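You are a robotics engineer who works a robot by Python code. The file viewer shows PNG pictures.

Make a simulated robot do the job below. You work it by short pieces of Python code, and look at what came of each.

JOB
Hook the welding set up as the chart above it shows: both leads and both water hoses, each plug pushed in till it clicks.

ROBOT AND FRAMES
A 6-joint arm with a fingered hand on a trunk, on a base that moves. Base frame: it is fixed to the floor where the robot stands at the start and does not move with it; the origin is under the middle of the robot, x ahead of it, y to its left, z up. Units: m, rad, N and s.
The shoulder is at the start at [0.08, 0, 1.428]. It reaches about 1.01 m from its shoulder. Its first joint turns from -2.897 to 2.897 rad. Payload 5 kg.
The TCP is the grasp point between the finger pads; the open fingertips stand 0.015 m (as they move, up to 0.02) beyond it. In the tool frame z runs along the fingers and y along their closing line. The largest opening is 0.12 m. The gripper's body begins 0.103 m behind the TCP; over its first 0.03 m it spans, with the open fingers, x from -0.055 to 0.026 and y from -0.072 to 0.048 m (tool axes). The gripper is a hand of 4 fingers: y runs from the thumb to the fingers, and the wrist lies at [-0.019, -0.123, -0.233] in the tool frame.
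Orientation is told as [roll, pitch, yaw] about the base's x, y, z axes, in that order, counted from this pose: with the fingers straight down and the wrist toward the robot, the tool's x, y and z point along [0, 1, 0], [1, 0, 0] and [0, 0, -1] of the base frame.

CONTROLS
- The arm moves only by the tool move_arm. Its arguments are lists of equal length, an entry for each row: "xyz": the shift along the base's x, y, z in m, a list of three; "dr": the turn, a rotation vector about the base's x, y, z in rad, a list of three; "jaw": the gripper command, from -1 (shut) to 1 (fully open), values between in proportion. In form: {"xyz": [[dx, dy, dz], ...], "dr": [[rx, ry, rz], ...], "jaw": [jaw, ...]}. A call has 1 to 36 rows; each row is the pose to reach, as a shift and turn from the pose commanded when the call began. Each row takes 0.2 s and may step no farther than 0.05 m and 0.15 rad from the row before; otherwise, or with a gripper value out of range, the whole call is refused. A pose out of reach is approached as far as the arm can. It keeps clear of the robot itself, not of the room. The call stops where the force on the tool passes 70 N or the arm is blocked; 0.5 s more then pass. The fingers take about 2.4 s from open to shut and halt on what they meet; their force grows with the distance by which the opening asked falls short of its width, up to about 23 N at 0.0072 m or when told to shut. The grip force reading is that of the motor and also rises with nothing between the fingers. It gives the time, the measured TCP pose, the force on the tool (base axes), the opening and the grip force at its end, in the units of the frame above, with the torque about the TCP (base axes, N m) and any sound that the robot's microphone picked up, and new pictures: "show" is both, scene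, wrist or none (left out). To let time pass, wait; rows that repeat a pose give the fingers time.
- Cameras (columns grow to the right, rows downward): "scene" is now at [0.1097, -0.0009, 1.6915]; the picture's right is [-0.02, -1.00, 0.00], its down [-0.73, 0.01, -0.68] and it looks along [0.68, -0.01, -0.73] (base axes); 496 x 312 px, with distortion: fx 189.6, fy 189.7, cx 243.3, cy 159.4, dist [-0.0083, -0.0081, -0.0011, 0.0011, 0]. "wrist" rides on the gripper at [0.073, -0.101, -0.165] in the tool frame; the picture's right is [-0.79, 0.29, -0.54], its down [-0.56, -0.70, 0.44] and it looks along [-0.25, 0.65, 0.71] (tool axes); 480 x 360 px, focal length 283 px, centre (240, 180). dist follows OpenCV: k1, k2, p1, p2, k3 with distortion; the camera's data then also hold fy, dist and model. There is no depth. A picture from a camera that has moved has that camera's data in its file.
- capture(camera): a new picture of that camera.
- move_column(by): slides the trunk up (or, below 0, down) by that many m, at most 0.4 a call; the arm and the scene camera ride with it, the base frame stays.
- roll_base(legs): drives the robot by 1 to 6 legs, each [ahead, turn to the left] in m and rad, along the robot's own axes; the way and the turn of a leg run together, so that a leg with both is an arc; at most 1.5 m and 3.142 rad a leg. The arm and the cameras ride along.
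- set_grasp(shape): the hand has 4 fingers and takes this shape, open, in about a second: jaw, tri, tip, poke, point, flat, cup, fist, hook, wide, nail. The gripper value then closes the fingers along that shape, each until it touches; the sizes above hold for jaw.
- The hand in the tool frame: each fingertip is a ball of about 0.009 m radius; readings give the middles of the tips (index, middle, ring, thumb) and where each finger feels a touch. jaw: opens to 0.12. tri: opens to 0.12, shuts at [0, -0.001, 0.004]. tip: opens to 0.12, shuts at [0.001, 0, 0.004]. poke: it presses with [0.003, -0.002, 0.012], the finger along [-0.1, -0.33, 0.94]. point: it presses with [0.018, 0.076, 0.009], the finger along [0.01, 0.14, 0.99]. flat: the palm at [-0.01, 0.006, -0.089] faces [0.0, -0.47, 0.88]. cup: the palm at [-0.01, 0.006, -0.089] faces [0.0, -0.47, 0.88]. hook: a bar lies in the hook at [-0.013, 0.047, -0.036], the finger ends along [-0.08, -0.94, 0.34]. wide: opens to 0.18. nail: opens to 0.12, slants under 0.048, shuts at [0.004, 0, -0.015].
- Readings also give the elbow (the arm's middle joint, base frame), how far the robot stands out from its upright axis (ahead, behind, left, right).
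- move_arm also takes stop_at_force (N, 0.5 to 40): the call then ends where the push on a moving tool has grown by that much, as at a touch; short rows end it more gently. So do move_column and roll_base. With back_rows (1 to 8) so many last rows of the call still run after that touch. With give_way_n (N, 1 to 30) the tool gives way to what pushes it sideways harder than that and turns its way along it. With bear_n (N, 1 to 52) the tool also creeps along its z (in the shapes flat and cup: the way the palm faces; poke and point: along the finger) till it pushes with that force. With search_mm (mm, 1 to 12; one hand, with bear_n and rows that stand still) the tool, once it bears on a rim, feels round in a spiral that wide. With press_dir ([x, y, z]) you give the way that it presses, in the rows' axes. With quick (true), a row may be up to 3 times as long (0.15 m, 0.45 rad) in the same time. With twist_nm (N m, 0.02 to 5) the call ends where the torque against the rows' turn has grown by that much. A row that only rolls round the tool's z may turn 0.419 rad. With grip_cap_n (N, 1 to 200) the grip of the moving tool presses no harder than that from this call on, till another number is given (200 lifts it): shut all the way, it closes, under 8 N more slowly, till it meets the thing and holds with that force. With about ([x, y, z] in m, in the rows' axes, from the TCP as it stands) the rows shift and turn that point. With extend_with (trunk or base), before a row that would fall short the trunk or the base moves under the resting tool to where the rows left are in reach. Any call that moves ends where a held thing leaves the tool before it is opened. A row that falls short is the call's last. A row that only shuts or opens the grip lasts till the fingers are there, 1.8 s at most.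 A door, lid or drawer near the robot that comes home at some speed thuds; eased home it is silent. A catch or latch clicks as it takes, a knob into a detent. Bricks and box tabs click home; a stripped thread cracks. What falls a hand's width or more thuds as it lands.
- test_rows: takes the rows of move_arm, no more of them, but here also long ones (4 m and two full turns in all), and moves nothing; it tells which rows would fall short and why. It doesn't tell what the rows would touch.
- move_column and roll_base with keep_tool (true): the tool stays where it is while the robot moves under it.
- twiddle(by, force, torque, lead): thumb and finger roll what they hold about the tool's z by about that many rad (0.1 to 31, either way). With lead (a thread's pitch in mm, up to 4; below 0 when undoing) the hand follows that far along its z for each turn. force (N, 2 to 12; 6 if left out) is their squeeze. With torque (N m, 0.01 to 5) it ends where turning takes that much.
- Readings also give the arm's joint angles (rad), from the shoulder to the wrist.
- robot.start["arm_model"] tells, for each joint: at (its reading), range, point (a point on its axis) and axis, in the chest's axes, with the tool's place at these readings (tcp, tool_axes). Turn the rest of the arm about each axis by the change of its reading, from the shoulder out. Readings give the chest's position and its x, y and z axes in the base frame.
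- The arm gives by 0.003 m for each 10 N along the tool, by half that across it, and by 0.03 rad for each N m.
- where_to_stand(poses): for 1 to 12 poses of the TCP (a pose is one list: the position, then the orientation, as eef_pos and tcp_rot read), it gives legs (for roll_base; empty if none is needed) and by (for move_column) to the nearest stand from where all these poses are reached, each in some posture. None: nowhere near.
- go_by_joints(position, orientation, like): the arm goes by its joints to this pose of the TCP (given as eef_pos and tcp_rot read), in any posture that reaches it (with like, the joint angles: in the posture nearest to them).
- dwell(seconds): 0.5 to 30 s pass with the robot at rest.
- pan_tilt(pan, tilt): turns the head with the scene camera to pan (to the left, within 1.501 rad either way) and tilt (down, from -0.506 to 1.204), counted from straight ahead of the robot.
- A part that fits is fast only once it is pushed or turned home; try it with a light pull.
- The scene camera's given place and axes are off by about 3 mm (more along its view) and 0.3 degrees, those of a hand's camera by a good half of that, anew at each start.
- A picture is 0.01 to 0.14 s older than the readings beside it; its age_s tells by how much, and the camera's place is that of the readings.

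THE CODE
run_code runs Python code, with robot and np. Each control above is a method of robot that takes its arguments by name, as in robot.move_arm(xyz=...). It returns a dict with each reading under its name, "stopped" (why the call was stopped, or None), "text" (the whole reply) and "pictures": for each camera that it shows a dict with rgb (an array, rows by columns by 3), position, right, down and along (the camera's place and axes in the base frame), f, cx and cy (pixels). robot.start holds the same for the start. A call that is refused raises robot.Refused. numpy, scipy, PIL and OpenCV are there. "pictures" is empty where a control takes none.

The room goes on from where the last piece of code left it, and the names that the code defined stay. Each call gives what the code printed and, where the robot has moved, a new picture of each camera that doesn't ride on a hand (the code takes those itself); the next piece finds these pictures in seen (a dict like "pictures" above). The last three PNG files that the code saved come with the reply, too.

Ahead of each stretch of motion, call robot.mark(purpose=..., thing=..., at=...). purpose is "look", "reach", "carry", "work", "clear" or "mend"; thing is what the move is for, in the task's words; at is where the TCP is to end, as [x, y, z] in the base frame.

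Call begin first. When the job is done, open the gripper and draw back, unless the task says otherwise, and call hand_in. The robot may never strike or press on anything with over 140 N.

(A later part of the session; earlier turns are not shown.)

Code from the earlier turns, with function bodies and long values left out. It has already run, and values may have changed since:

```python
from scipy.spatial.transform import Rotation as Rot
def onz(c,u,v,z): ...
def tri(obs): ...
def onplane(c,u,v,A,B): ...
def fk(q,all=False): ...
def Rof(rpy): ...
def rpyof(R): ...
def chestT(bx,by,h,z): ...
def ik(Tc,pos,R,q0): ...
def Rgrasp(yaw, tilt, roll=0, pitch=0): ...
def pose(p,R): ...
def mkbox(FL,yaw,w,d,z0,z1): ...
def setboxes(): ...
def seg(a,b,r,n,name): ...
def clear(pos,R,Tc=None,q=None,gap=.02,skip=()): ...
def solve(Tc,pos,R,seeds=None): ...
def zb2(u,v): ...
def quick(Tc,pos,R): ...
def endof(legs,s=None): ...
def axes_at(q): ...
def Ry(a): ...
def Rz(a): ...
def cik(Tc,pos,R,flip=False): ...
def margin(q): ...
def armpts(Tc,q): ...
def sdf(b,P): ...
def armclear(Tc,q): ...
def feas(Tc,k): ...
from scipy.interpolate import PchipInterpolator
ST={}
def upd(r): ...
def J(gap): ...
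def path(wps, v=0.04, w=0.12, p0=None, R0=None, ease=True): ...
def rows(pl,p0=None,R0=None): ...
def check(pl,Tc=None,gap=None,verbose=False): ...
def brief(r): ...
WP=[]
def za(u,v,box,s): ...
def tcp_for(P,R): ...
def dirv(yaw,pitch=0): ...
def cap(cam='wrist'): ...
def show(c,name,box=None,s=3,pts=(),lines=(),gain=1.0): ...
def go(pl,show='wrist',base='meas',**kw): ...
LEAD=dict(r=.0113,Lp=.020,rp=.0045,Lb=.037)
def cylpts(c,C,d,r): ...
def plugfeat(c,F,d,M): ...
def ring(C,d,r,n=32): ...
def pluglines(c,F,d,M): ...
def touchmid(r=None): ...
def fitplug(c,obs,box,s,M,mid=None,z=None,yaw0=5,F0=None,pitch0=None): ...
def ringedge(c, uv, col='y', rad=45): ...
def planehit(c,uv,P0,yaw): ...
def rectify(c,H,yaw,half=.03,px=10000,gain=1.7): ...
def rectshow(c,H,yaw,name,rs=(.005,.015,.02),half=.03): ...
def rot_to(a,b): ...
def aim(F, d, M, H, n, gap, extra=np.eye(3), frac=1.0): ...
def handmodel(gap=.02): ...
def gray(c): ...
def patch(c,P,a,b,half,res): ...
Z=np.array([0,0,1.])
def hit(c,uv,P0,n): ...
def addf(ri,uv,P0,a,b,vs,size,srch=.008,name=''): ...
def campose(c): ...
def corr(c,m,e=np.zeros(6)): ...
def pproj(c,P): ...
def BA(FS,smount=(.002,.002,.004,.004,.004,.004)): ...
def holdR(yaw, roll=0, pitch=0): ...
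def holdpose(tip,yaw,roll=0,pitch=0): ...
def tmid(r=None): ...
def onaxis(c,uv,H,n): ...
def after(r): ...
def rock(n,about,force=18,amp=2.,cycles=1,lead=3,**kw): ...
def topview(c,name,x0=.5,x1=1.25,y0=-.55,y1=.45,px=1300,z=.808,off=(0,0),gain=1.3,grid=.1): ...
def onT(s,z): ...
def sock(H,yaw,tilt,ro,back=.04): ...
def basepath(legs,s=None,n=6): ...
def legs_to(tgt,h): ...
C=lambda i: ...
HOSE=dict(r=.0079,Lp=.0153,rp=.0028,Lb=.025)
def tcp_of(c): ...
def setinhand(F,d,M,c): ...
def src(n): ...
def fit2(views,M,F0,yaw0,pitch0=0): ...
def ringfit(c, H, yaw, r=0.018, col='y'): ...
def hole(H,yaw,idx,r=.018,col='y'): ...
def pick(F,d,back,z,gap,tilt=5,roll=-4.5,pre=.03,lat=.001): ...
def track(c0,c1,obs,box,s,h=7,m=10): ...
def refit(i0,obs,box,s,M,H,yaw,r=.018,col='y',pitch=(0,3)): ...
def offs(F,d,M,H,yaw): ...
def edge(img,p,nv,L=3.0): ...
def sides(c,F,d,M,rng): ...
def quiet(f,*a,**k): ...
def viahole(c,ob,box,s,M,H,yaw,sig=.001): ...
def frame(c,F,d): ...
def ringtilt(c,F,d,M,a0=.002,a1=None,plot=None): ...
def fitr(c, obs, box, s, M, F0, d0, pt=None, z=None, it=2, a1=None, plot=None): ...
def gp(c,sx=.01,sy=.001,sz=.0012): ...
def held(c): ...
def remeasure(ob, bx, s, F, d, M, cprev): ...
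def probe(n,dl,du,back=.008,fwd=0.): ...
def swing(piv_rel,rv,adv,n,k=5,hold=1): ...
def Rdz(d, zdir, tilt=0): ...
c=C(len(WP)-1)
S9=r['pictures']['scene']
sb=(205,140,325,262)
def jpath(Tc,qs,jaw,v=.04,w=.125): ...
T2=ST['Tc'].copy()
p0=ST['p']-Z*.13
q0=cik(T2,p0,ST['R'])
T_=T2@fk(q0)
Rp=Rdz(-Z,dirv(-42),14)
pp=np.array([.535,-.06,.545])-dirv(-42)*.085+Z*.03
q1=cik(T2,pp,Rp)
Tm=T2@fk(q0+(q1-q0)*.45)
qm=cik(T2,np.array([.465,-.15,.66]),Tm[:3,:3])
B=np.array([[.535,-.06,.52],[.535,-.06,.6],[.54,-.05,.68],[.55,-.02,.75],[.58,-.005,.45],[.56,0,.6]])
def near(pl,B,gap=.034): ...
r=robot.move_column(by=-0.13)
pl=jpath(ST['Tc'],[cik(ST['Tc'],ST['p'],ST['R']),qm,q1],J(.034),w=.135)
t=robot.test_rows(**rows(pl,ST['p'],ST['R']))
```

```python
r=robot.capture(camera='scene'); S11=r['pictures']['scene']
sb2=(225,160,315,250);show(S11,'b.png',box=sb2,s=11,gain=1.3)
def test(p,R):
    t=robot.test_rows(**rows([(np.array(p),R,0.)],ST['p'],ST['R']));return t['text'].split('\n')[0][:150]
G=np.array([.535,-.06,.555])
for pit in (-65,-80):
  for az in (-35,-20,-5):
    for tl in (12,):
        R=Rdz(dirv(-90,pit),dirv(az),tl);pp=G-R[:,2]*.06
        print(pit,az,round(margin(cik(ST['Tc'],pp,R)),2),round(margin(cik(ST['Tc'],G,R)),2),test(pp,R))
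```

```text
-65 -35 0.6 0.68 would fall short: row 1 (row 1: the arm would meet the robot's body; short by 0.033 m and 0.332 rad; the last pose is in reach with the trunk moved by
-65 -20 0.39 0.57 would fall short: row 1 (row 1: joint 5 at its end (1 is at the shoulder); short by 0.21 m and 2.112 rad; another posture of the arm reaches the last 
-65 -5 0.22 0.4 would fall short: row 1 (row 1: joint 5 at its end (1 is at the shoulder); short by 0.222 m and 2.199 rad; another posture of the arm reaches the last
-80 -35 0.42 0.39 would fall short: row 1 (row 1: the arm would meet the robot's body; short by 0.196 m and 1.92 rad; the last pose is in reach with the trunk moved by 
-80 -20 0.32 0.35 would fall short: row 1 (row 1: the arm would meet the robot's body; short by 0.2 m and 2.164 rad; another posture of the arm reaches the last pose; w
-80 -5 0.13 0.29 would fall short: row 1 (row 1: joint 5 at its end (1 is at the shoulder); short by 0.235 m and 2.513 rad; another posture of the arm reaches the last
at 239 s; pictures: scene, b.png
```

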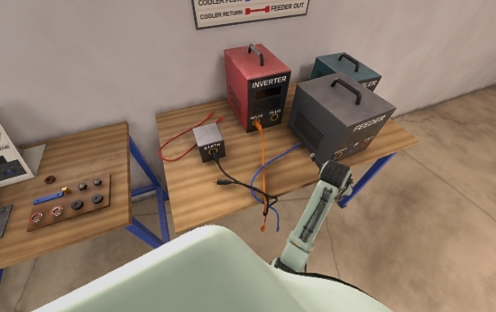

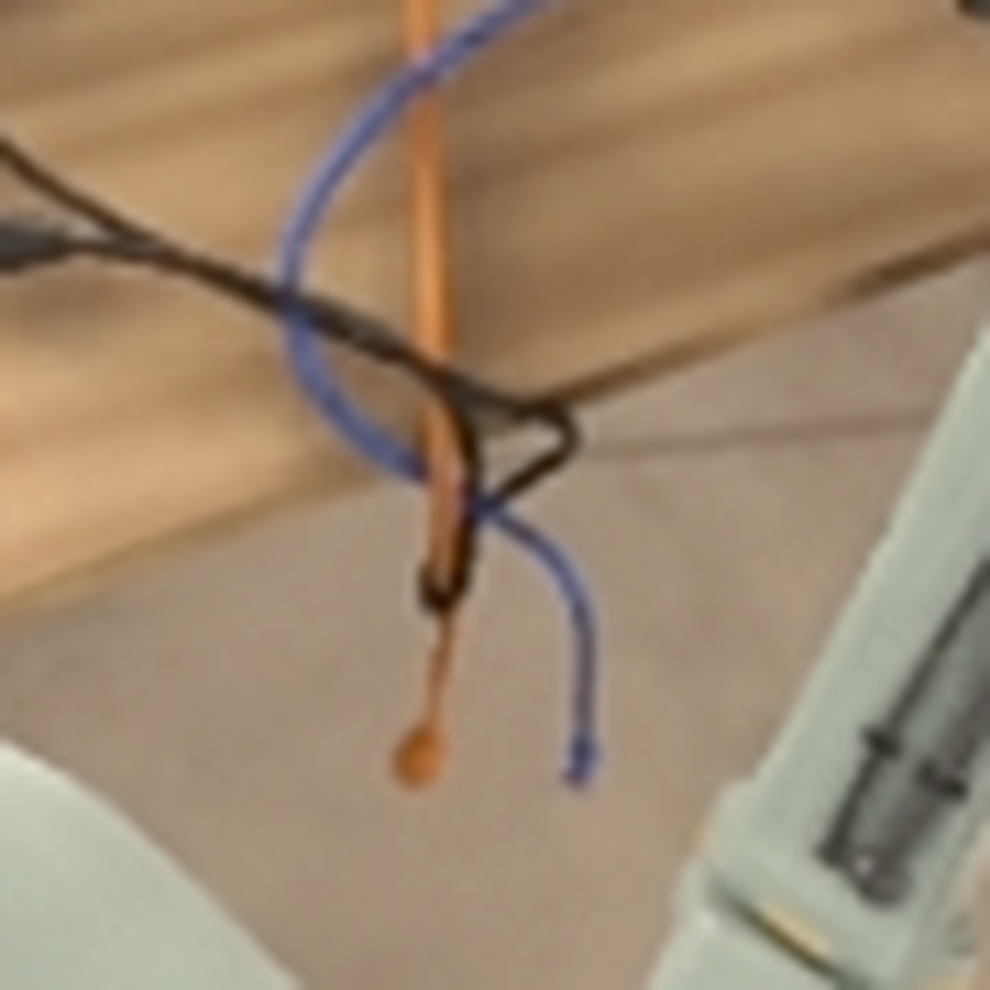

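```python
print('bl2',tri([(S9,*za(555,772,sb,8)),(S11,*za(580,762,sb2,11))]))
print('or2',tri([(S9,*za(450,762,sb,8)),(S11,*za(417,757,sb2,11))]))
print('clasp',tri([(S9,*za(460,683,sb,8)),(S11,*za(440,600,sb2,11))]))
print('E',tri([(S9,*za(483,622,sb,8)),(S11,*za(483,507,sb2,11))]))
print('bk2',tri([(S9,*za(160,455,sb,8)),(S11,*za(5,245,sb2,11))]))
print('G',tri([(S9,*za(450,343,sb,8)),(S11,*za(425,72,sb2,11))]))
qa=cik(ST['Tc'],ST['p'],ST['R'])
def viapath(pp,R,via=(.465,-.15,.66)):
    q1=cik(ST['Tc'],pp,R);Tm=ST['Tc']@fk(qa+(q1-qa)*.45);qm=cik(ST['Tc'],np.array(via),Tm[:3,:3])
    return jpath(ST['Tc'],[qa,qm,q1],J(.034),w=.135),q1
for pit in (-65,-80):
  for az in (-35,-20,-5):
        R=Rdz(dirv(-90,pit),dirv(az),12);pp=G-R[:,2]*.06
        pl,q1=viapath(pp,R);t=robot.test_rows(**rows(pl,ST['p'],ST['R']))
        print(pit,az,q1.round(2),(pp+R@np.array([-.019,-.123,-.233])).round(2),len(pl),t['text'].split('\n')[0][:130])
```

```text
bl2 (array([ 0.5497, -0.0757,  0.4584]), [0.0007, 0.0007])
or2 (array([ 0.6204, -0.0317,  0.3004]), [0.0004, 0.0004])
clasp (array([0.5529, 0.0191, 0.7161]), [0.0002, 0.0002])
E (array([ 0.5738, -0.0022,  0.7426]), [0.0016, 0.0016])
bk2 (array([0.7008, 0.1522, 0.8049]), [0.0059, 0.0059])
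G (array([ 0.7053, -0.0212,  0.8402]), [0.0003, 0.0003])
-65 -35 [ 0.14 -0.37  0.    1.36  1.45 -1.41  2.27] [0.23 0.02 0.61] 25 would fall short: row 22, 23, 24, 25 (row 22: the arm would meet the robot's body; short by 0.013 m and 0.14 rad; the last pose is
-65 -20 [ 0.18 -0.27  0.    1.41  1.23 -1.62  2.37] [ 0.23 -0.05  0.64] 24 every row is in reach
-65 -5 [ 0.14 -0.16  0.    1.42  1.08 -1.78  2.44] [ 0.24 -0.12  0.67] 23 every row is in reach
-80 -35 [ 0.13 -0.39  0.    1.43  1.45 -1.42  2.58] [0.23 0.01 0.62] 27 would fall short: row 23, 24, 25, 26, 27 (row 23: the arm would meet the robot's body; short by 0.011 m and 0.157 rad; the last po
-80 -20 [ 0.19 -0.24  0.    1.38  1.27 -1.69  2.62] [ 0.23 -0.07  0.64] 26 would fall short: row 26 (row 26: the arm would meet the robot's body; short by 0.002 m and 3.246 rad; another posture of the arm 
-80 -5 [ 0.15 -0.07  0.    1.27  1.14 -1.88  2.62] [ 0.24 -0.14  0.65] 24 every row is in reach
at 239 s; pictures: scene
```

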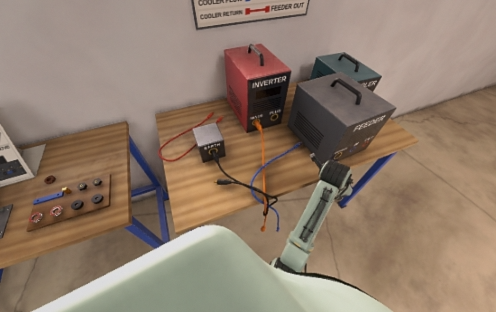

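```python
G=np.array([.548,-.074,.565])
R=Rdz(dirv(-90,-70),dirv(-14),13);pp=G-R[:,2]*.075
pl,q1=viapath(pp,R,via=(.47,-.17,.66));check(pl)
B=np.array([[.548,-.074,.5],[.548,-.074,.56],[.545,-.068,.62],[.55,-.05,.69],[.56,-.02,.74],[.58,-.005,.5],[.56,0.01,.62]]);print(near(pl,B))
t=robot.test_rows(**rows(pl,ST['p'],ST['R']));print(t['text'].split('\n')[0])
if t['text'].startswith('every') and near(pl,B)[0]>.02:
    r=go(pl);c=C(len(WP)-1);show(c,'w.png',s=2.5,gain=1.3)
```

```text
rows 24 joint margin 0.11 at 9 clear (0.052, 'knuck', 'table') at 0 max dq 0.09 end q [ 0.17 -0.21  0.    1.45  1.18 -1.73  2.54]
(0.0606480847542422, 21)
every row is in reach
{'stopped': None, 'time': 244.0, 'eef_pos': [0.4744, -0.052, 0.5744], 'force': [0.0, -0.5, -0.2], 'torque': [0.01, -0.01, 0.01], 'finger_gap': 0.0359, 'grasp_force': 0.1, "joints allow a turn about the tool's z of": [0.873, -0.175]}
tips [0.011, 0.026, 0.0049] [0.0, -0.0274, 0.0033] q [0.183, -0.211, 0.0, 1.447, 1.173, -1.74, 2.538]
err [-0.0023  0.0006 -0.0009] [ 0.2889 -0.1266 -0.0464]
WP 80
at 244 s; pictures: scene, w.png
```

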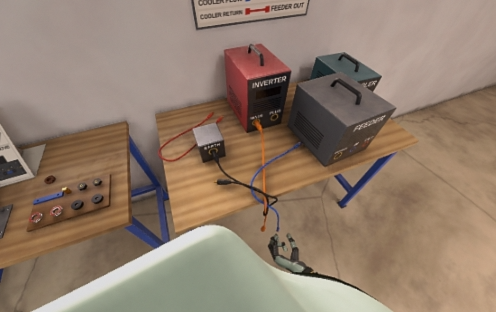

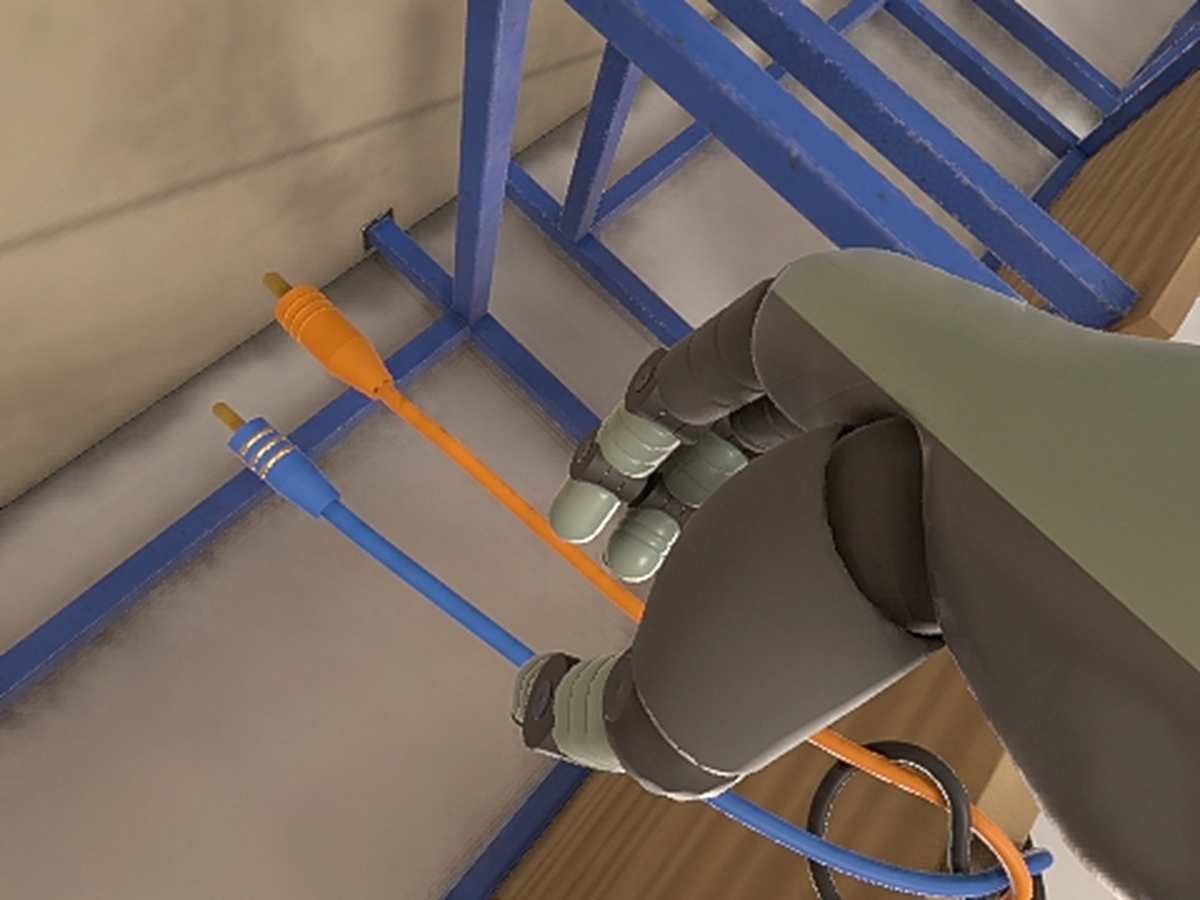

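```python
cap('wrist');c=C(len(WP)-1);bx=(75,145,155,225)
show(c,'a.png',box=bx,s=11,gain=1.2)
show(c,'b.png',box=(270,270,450,360),s=7,gain=1.4)
r=robot.capture(camera='scene'); S11=r['pictures']['scene'];show(S11,'c.png',box=(245,200,305,260),s=13,gain=1.3)
```

```text
WP 81
at 244 s; pictures: a.png, b.png, c.png
```

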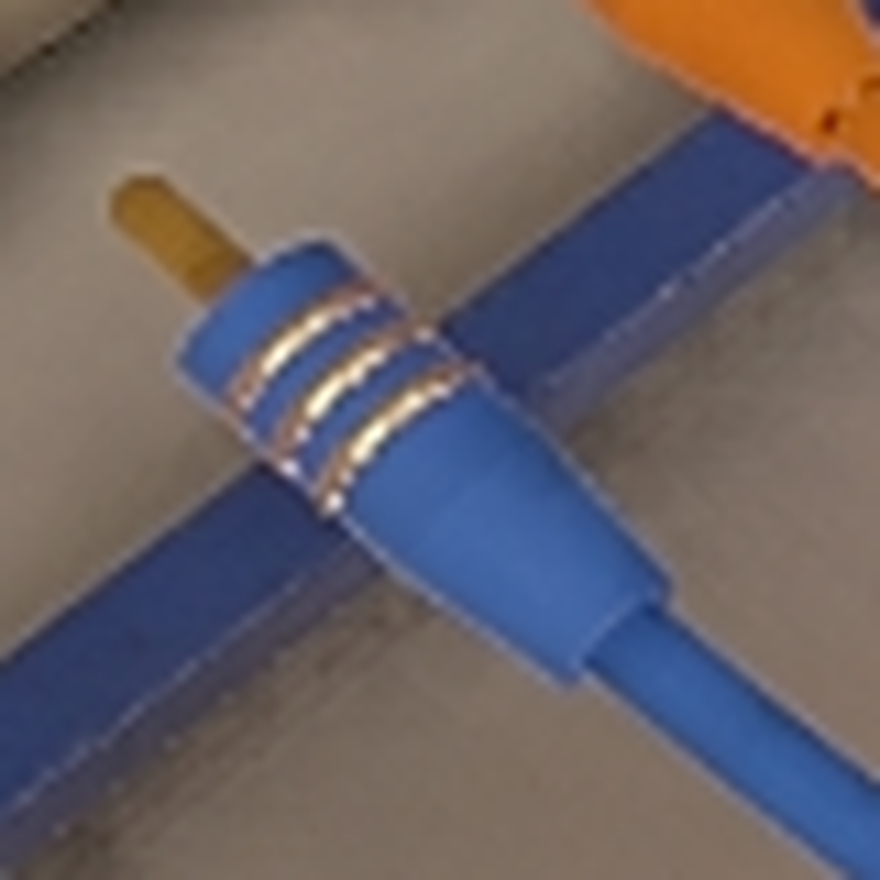

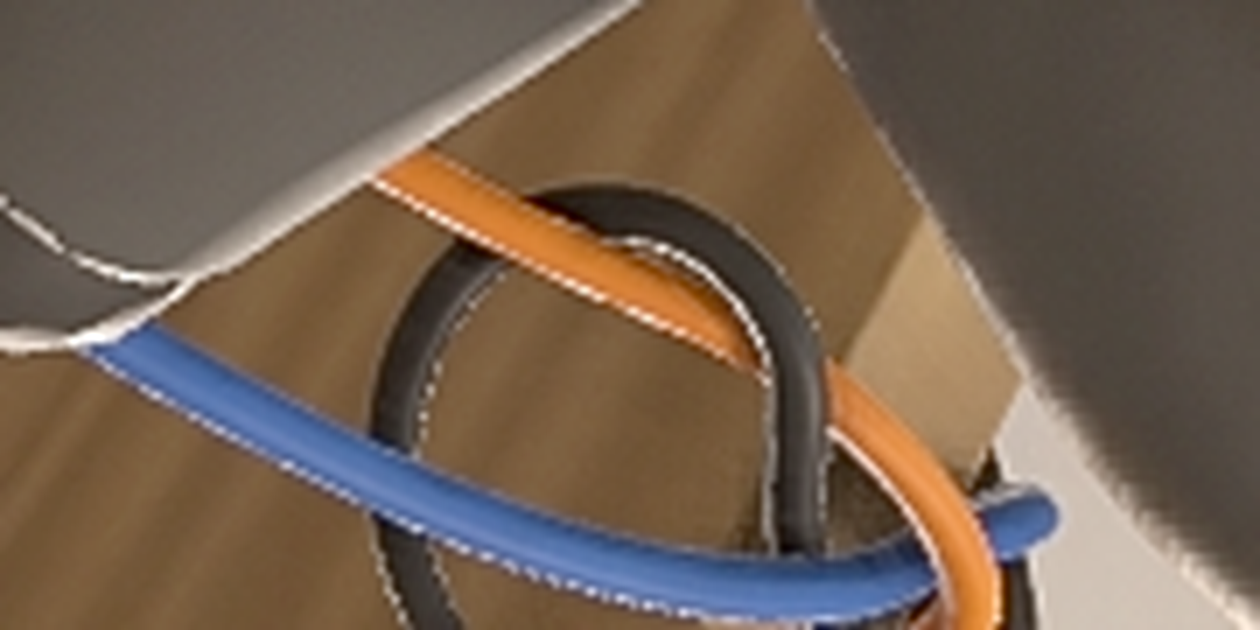

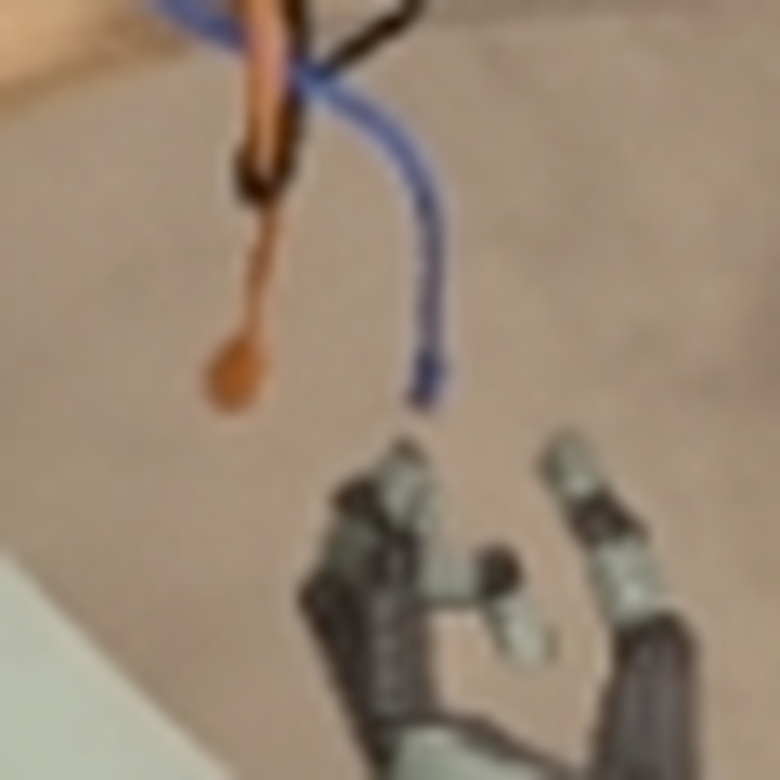

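```python
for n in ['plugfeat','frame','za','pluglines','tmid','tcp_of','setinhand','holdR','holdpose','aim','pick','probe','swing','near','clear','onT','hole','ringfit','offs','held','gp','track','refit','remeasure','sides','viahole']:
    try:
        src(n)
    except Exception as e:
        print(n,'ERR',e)
import inspect
c=C(81)
show(c,'a.png',None,2.5)
show(S11,'b.png',None,2.5)
```

```text
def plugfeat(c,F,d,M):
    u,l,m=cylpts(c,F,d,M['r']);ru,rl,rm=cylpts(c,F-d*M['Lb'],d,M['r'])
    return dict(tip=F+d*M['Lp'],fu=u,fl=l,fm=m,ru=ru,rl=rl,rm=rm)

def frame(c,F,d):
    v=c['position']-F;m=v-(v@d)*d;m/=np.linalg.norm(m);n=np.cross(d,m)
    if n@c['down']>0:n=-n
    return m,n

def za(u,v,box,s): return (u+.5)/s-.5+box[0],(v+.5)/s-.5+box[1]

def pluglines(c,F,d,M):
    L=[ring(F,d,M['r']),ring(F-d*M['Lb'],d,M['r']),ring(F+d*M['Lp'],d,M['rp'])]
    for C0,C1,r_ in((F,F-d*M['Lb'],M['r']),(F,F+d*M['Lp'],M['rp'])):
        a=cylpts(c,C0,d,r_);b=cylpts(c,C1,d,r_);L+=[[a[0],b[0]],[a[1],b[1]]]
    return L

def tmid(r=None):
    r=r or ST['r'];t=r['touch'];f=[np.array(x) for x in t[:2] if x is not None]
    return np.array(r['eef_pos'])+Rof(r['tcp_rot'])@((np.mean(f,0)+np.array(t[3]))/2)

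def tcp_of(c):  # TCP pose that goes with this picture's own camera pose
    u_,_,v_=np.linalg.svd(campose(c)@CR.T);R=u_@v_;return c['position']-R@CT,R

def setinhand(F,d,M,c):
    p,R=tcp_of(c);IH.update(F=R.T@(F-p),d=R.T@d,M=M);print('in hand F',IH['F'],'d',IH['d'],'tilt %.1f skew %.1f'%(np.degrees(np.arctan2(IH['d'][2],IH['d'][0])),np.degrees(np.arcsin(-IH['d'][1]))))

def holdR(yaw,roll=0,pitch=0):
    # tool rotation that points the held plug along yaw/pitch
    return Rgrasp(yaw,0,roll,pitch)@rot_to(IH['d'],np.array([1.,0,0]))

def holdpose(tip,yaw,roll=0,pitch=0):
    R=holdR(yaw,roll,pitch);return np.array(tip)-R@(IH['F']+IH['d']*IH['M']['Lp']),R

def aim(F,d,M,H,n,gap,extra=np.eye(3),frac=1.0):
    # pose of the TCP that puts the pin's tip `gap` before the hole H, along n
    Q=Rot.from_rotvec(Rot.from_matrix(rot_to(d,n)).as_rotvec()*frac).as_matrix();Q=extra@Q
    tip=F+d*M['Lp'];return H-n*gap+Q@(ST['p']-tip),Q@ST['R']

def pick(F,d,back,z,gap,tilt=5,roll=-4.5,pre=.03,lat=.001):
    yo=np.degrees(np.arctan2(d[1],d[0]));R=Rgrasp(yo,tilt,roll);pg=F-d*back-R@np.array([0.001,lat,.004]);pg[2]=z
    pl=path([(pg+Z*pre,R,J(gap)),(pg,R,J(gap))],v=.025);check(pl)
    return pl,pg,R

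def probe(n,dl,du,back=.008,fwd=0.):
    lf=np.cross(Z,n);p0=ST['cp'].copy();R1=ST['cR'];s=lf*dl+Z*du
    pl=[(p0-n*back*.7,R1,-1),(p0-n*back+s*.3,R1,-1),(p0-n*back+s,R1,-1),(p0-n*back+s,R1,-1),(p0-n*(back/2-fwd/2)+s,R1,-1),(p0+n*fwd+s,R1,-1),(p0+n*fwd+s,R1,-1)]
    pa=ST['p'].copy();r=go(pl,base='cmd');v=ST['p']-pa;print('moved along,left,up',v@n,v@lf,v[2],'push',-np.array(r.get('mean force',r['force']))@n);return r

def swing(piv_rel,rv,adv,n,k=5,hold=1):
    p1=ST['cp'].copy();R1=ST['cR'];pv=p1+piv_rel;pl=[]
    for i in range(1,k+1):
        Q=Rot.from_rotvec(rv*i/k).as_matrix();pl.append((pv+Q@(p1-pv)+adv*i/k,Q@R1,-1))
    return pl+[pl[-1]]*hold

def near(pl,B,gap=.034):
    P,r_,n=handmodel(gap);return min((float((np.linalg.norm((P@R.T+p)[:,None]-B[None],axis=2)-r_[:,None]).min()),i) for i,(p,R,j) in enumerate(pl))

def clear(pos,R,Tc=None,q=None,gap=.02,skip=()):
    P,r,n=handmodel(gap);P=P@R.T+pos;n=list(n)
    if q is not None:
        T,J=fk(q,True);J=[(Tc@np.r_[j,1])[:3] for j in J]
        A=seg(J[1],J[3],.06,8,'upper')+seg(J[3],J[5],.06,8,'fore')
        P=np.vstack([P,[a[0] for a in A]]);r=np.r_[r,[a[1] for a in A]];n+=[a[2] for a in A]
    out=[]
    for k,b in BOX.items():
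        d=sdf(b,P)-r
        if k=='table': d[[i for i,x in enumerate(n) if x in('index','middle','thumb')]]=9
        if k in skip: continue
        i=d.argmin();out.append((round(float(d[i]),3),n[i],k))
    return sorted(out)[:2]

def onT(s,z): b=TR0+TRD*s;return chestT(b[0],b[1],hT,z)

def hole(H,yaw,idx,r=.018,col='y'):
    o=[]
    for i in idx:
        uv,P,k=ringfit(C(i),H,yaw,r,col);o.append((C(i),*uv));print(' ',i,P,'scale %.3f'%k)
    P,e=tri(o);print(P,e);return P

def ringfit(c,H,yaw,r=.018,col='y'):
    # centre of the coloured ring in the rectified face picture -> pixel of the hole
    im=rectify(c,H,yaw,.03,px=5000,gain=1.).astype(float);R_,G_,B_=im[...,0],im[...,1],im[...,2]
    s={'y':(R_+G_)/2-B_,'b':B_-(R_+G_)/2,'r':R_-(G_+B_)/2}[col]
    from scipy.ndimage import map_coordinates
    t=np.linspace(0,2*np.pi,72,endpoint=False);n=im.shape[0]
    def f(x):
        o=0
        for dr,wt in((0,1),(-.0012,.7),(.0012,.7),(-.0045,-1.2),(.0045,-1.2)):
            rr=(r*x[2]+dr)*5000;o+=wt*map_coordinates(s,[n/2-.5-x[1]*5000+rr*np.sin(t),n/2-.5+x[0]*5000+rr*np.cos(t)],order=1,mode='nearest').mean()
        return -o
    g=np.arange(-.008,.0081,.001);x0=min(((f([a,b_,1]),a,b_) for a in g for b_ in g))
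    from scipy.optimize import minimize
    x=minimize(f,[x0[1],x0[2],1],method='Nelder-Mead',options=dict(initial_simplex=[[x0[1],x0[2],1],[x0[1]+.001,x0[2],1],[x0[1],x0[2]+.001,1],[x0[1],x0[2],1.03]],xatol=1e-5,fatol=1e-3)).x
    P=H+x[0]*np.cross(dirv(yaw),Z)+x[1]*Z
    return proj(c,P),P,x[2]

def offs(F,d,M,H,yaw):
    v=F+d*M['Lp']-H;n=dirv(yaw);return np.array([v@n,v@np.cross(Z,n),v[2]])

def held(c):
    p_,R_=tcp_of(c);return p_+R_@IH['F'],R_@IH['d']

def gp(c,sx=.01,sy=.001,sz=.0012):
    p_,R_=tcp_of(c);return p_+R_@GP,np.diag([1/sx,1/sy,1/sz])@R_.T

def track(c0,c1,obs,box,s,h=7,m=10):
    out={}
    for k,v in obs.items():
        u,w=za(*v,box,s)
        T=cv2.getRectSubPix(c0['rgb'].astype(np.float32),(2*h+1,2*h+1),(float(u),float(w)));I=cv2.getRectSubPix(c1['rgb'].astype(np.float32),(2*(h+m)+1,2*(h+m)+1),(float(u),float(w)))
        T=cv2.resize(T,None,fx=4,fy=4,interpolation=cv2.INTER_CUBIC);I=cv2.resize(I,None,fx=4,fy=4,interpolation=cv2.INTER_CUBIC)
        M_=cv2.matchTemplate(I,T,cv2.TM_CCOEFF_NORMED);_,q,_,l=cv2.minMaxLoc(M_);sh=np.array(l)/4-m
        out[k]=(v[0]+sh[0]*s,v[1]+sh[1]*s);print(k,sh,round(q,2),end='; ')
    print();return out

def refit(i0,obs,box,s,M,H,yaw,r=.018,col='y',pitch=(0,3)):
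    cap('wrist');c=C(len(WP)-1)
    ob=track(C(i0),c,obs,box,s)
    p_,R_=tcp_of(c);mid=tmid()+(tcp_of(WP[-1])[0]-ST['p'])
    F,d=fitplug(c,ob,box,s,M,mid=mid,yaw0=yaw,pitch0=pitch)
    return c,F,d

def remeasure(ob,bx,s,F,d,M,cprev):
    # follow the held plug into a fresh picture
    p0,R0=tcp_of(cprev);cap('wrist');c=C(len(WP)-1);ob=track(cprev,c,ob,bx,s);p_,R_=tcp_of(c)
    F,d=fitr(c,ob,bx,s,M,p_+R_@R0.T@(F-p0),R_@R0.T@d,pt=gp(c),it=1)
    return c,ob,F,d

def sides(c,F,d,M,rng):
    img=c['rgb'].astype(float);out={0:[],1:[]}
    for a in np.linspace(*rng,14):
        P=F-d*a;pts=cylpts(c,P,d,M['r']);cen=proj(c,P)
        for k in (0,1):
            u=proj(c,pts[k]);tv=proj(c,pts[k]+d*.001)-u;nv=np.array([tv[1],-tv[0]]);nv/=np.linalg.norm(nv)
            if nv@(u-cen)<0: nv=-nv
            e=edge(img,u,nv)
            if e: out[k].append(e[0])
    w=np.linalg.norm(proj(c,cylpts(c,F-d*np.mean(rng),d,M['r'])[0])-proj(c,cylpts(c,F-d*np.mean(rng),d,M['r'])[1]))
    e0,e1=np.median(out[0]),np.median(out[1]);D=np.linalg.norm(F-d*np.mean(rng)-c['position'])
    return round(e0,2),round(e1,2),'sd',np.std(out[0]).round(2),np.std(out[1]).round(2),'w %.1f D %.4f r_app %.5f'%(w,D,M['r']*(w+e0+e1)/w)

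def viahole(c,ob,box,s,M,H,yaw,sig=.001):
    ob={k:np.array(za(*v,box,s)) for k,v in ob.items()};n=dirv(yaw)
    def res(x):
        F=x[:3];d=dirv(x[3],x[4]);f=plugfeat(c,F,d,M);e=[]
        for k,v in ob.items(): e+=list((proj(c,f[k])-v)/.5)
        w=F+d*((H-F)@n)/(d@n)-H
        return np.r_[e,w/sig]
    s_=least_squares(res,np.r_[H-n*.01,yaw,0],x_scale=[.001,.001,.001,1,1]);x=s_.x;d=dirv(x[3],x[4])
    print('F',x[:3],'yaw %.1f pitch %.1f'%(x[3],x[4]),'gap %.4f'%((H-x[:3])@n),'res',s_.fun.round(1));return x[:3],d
at 244 s; pictures: a.png, b.png
```

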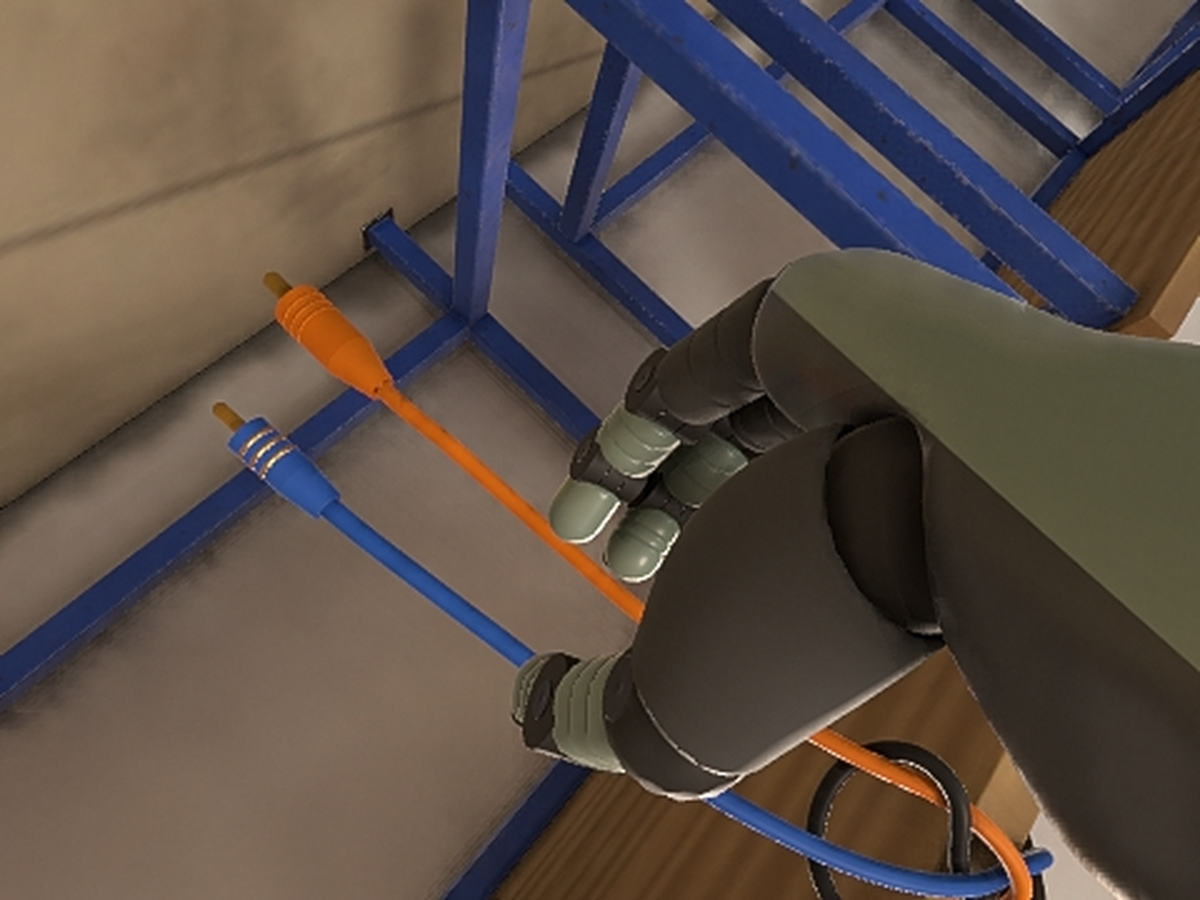

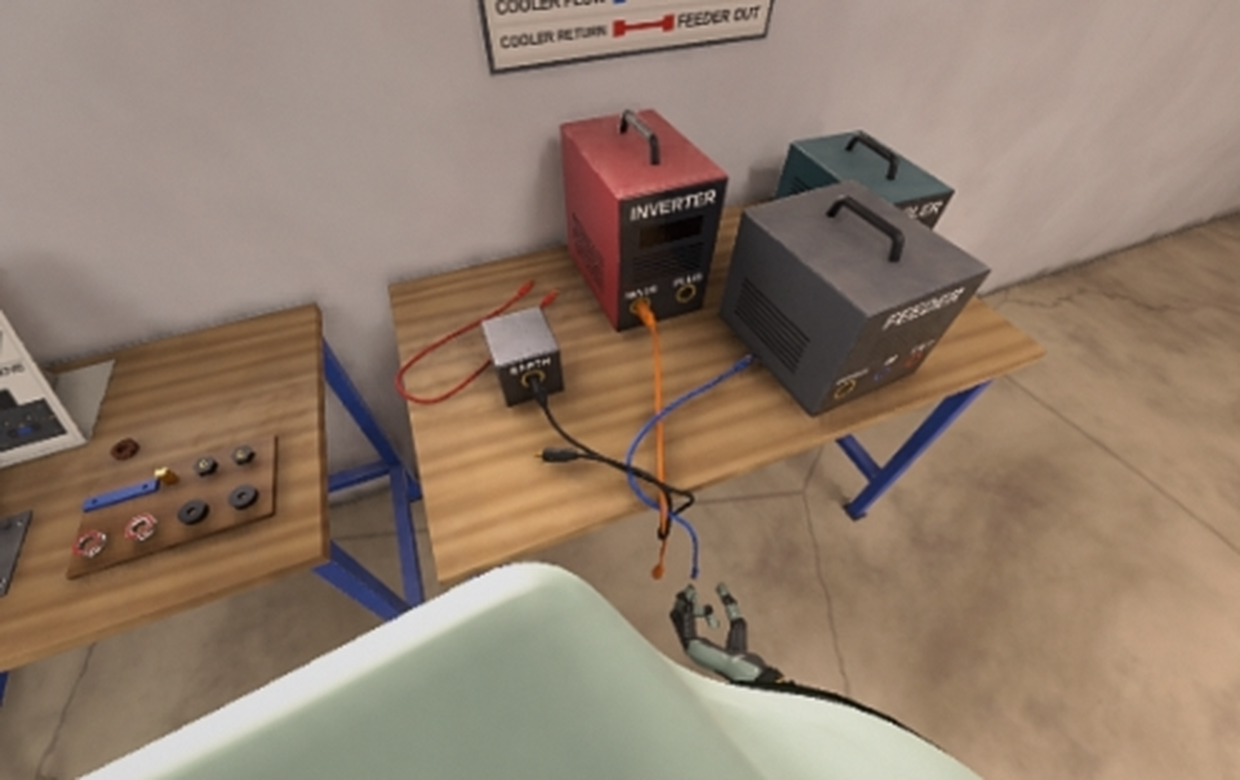

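```python
c=C(81);bx=(75,145,135,210);s=11
ob=dict(tip=(122,188),fu=(325,238),fl=(176,362),ru=(540,420),rl=(395,575))
uv=za(355,400,bx,s)
P,e=tri([(c,*uv),(S11,*za(425,383,(245,200),13))]);print(P,e)
print(HOSE,LEAD)
F,d=fitplug(c,ob,bx,s,HOSE,mid=P,yaw0=0,F0=P-Z*.012,pitch0=(-80,15))
show(c,'a.png',bx,s,lines=pluglines(c,F,d,HOSE))
print(ST['Tc'])
```

```text
[ 0.5486 -0.0749  0.4556] [0.0015, 0.0015]
{'r': 0.0079, 'Lp': 0.0146, 'rp': 0.0028, 'Lb': 0.025} {'r': 0.0111, 'Lp': 0.02, 'rp': 0.0045, 'Lb': 0.037}
F [ 0.548  -0.0741  0.4429] yaw -108.8 pitch -86.2 sd [ 0.0008  0.0002  0.0004 26.5363  1.0574] res [ 0.1  0.  -0.5 -0.3 -0.2  1.  -0.2  1.9  0.1 -1.7  0.5 -2.   0.1 -0.4]
pinch behind front 0.0127
[[ 0.224   0.9746  0.      0.2003]
 [-0.9746  0.224   0.0001  0.2465]
 [ 0.0001  0.      1.      1.2188]
 [ 0.      0.      0.      1.    ]]
at 244 s; pictures: a.png
```

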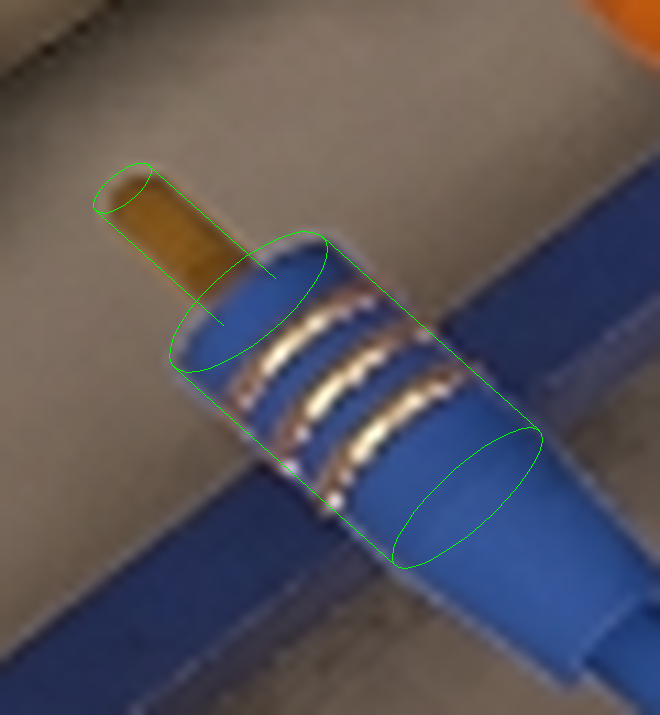

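```python
Fb,db=F.copy(),d.copy()
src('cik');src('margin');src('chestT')
print(robot.start['arm_model'] if False else [j['range'] for j in robot.start['arm_model']['joints']] if 'joints' in robot.start['arm_model'] else robot.start['arm_model'].keys())
for cz in (1.22,1.17,1.12,1.07,1.02):
    Tc=ST['Tc'].copy();Tc[2,3]=cz
    for pit in (-86,-78,-70):
        o=[]
        for az in (-30,-20,-14,-5,5):
            R=Rdz(dirv(-90,pit),dirv(az),13);pg=Fb-db*.02-R@np.array([0,0,.003])
            q=cik(Tc,pg,R);o.append('%5.2f'%margin(q))
        print(cz,pit,o,None if q is None else q.round(2))
```

```text
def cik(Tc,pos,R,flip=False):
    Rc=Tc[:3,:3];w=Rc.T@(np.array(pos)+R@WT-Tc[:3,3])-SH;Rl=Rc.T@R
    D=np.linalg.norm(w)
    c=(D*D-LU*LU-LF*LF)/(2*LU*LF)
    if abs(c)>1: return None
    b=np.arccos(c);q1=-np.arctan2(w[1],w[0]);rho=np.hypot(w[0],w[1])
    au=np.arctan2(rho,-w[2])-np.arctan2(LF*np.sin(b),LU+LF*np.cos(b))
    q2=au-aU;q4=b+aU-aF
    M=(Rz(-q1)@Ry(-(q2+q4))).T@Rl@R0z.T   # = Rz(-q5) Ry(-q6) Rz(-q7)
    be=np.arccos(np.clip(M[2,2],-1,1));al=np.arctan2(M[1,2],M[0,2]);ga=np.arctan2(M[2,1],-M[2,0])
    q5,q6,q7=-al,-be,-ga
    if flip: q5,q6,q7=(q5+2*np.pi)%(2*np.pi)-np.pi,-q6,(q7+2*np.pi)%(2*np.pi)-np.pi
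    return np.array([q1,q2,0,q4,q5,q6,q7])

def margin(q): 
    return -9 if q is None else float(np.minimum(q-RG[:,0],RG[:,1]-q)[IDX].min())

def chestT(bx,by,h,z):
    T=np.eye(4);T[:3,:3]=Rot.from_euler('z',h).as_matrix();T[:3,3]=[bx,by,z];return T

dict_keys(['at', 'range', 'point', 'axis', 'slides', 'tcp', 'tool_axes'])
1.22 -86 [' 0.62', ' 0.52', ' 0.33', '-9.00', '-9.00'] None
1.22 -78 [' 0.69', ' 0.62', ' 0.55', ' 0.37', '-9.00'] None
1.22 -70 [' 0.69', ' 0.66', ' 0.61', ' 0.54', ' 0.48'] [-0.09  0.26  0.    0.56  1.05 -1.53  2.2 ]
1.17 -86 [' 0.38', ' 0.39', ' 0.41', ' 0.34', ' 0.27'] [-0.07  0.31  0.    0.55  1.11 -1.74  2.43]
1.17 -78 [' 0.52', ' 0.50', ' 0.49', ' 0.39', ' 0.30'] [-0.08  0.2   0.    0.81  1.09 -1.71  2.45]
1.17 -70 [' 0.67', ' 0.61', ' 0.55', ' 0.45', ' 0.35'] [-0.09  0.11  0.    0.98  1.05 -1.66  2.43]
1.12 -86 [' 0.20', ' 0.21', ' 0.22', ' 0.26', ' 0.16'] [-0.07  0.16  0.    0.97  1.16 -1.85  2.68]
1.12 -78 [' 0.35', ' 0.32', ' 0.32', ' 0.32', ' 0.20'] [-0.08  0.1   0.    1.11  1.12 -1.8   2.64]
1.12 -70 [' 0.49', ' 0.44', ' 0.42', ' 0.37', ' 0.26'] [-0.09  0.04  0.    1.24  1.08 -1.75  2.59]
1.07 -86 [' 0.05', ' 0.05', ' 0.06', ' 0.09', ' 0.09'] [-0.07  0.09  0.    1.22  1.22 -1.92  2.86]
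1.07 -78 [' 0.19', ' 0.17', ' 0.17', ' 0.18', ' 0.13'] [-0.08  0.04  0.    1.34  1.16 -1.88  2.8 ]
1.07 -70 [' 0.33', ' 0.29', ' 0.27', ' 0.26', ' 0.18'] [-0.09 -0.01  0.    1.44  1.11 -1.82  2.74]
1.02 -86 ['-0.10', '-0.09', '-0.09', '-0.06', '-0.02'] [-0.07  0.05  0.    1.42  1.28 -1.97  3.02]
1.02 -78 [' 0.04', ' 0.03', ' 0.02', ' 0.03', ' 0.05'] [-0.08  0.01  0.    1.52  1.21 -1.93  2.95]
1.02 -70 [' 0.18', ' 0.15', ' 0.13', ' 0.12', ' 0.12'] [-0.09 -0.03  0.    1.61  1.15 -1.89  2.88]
at 244 s; pictures: none, as the robot has not moved
```

```python
Rg=Rdz(dirv(-95,-79),dirv(-18),13)
pg=Fb-db*.020-Rg@np.array([0,0,.003])
ap=dirv(-18)
pl=path([(pg-ap*.04,Rg,J(.034))],v=.04);check(pl)
t=robot.test_rows(**rows(pl+[(pg,Rg,J(.034))]));print(t['text'])
robot.mark(purpose='reach',thing='blue hose plug',at=[float(x) for x in pg])
r=go(pl)
c=C(len(WP)-1);show(c,'a.png',None,2.5,lines=pluglines(c,Fb,db,HOSE))
```

```text
rows 5 joint margin 0.30 at 0 clear (0.208, 'curl', 'table') at 0 max dq 0.19 end q [ 0.07  0.03  0.    0.76  1.28 -1.5   2.31]
every row is in reach
fingertips at the last pose, as now bent (base frame): [[0.557, -0.051, 0.448], [0.561, -0.048, 0.47], [0.491, -0.053, 0.51], [0.541, -0.098, 0.469]]
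{'stopped': None, 'time': 245.5, 'eef_pos': [0.5089, -0.0586, 0.4633], 'force': [0.0, -0.3, -0.2], 'torque': [0.0, -0.01, -0.02], 'finger_gap': 0.0359, 'grasp_force': 0.0, "joints allow a turn about the tool's z of": [0.175, -0.873]}
tips [0.011, 0.026, 0.0049] [0.0, -0.0274, 0.0033] q [0.066, 0.028, 0.0, 0.766, 1.283, -1.492, 2.307]
err [ 0.0013  0.0008 -0.0001] [-0.372  -0.0664  0.1123]
WP 82
at 245 s; pictures: scene, w.png, a.png
```

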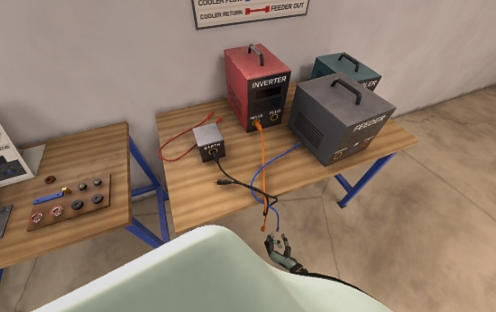

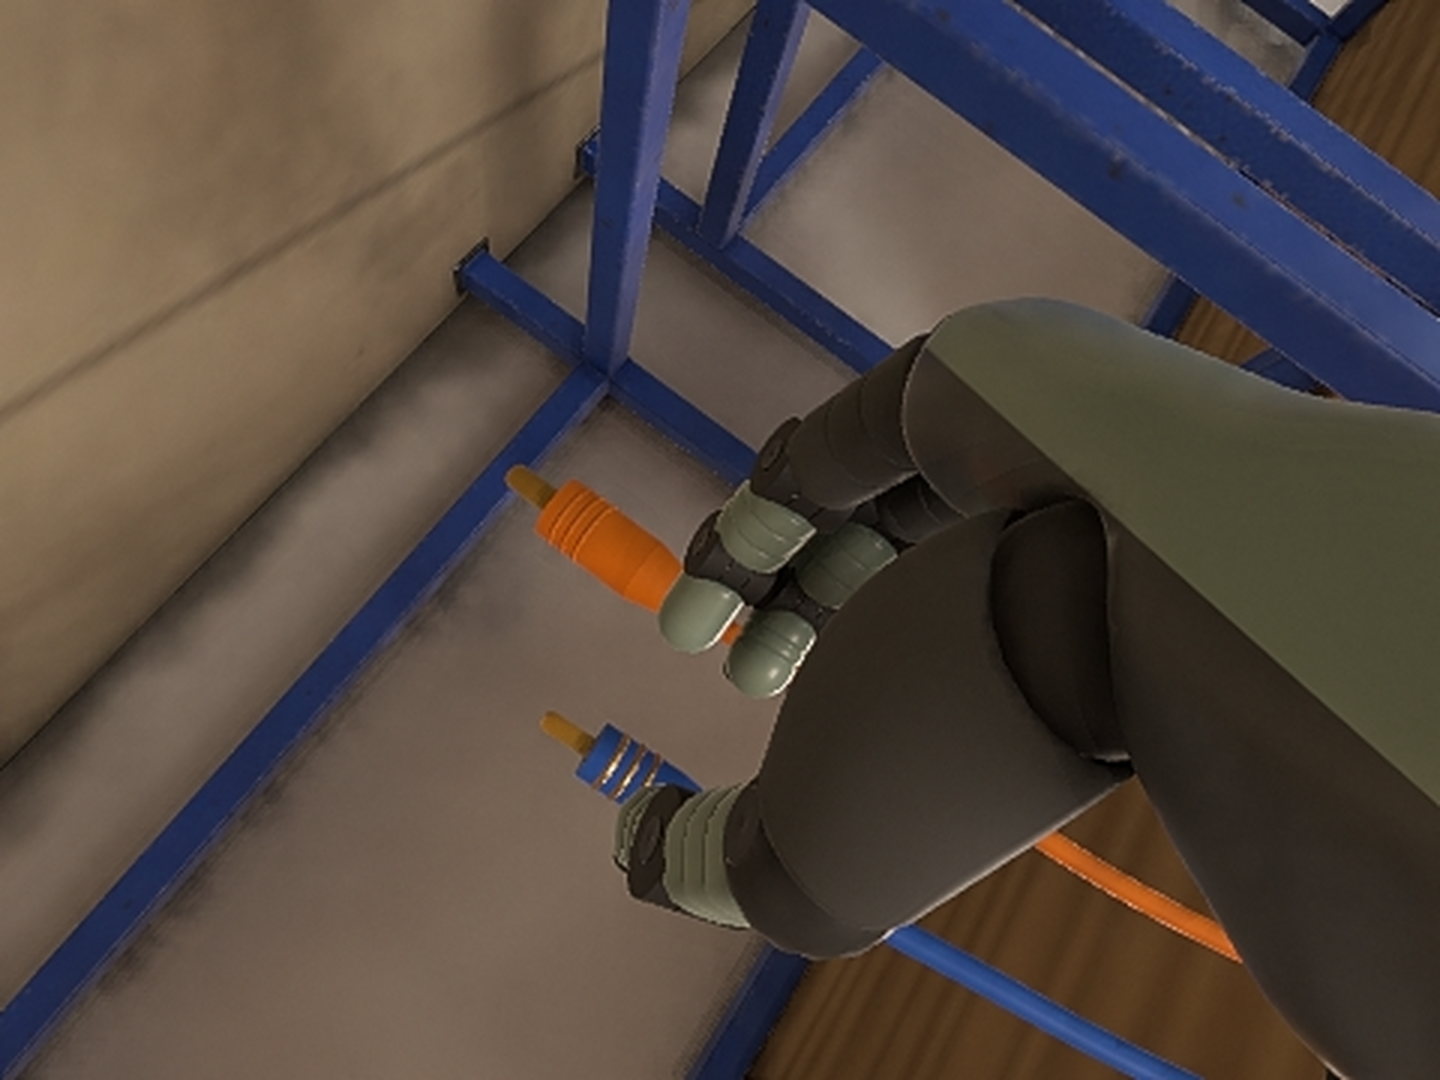

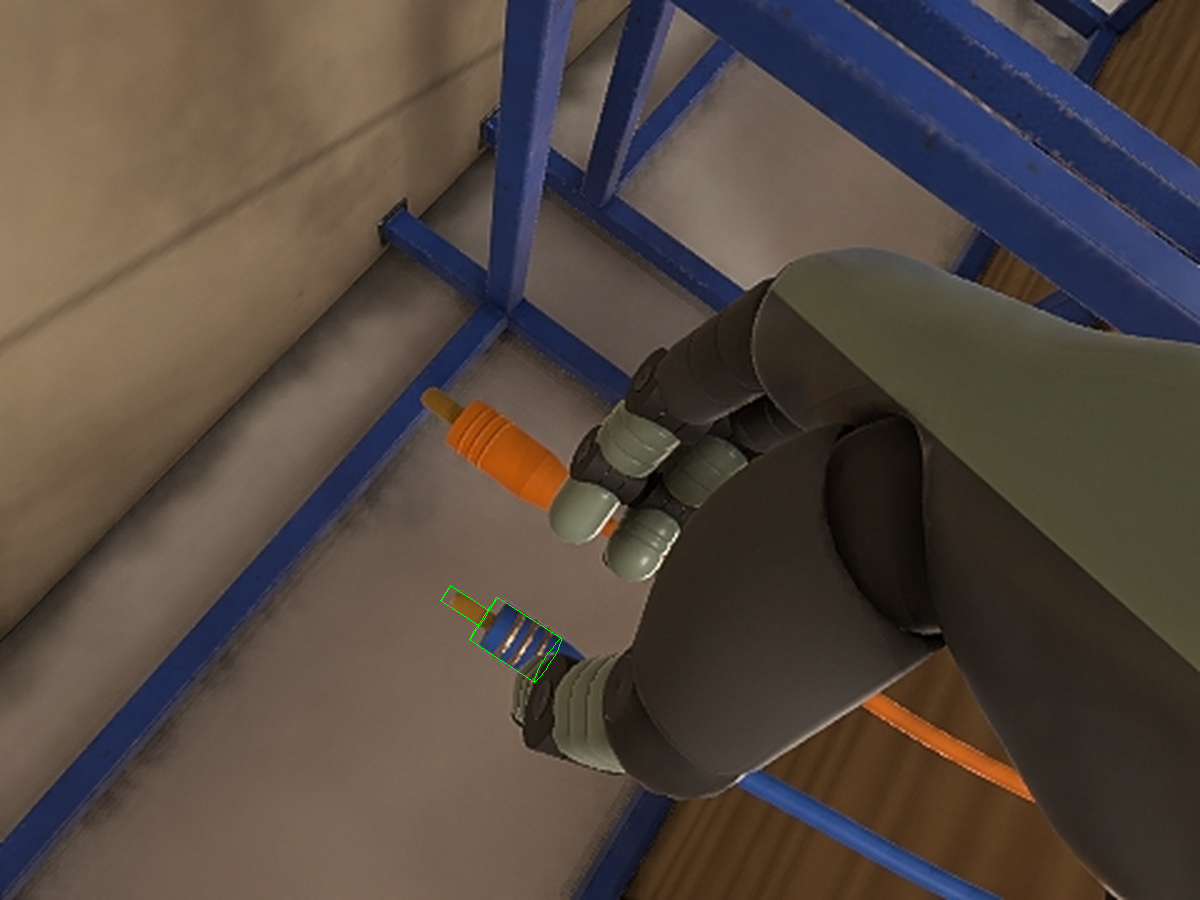

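```python
cap('wrist');c=C(len(WP)-1);bx2=(170,225,240,285)
show(c,'a.png',bx2,12)
```

```text
WP 83
at 245 s; pictures: a.png
```

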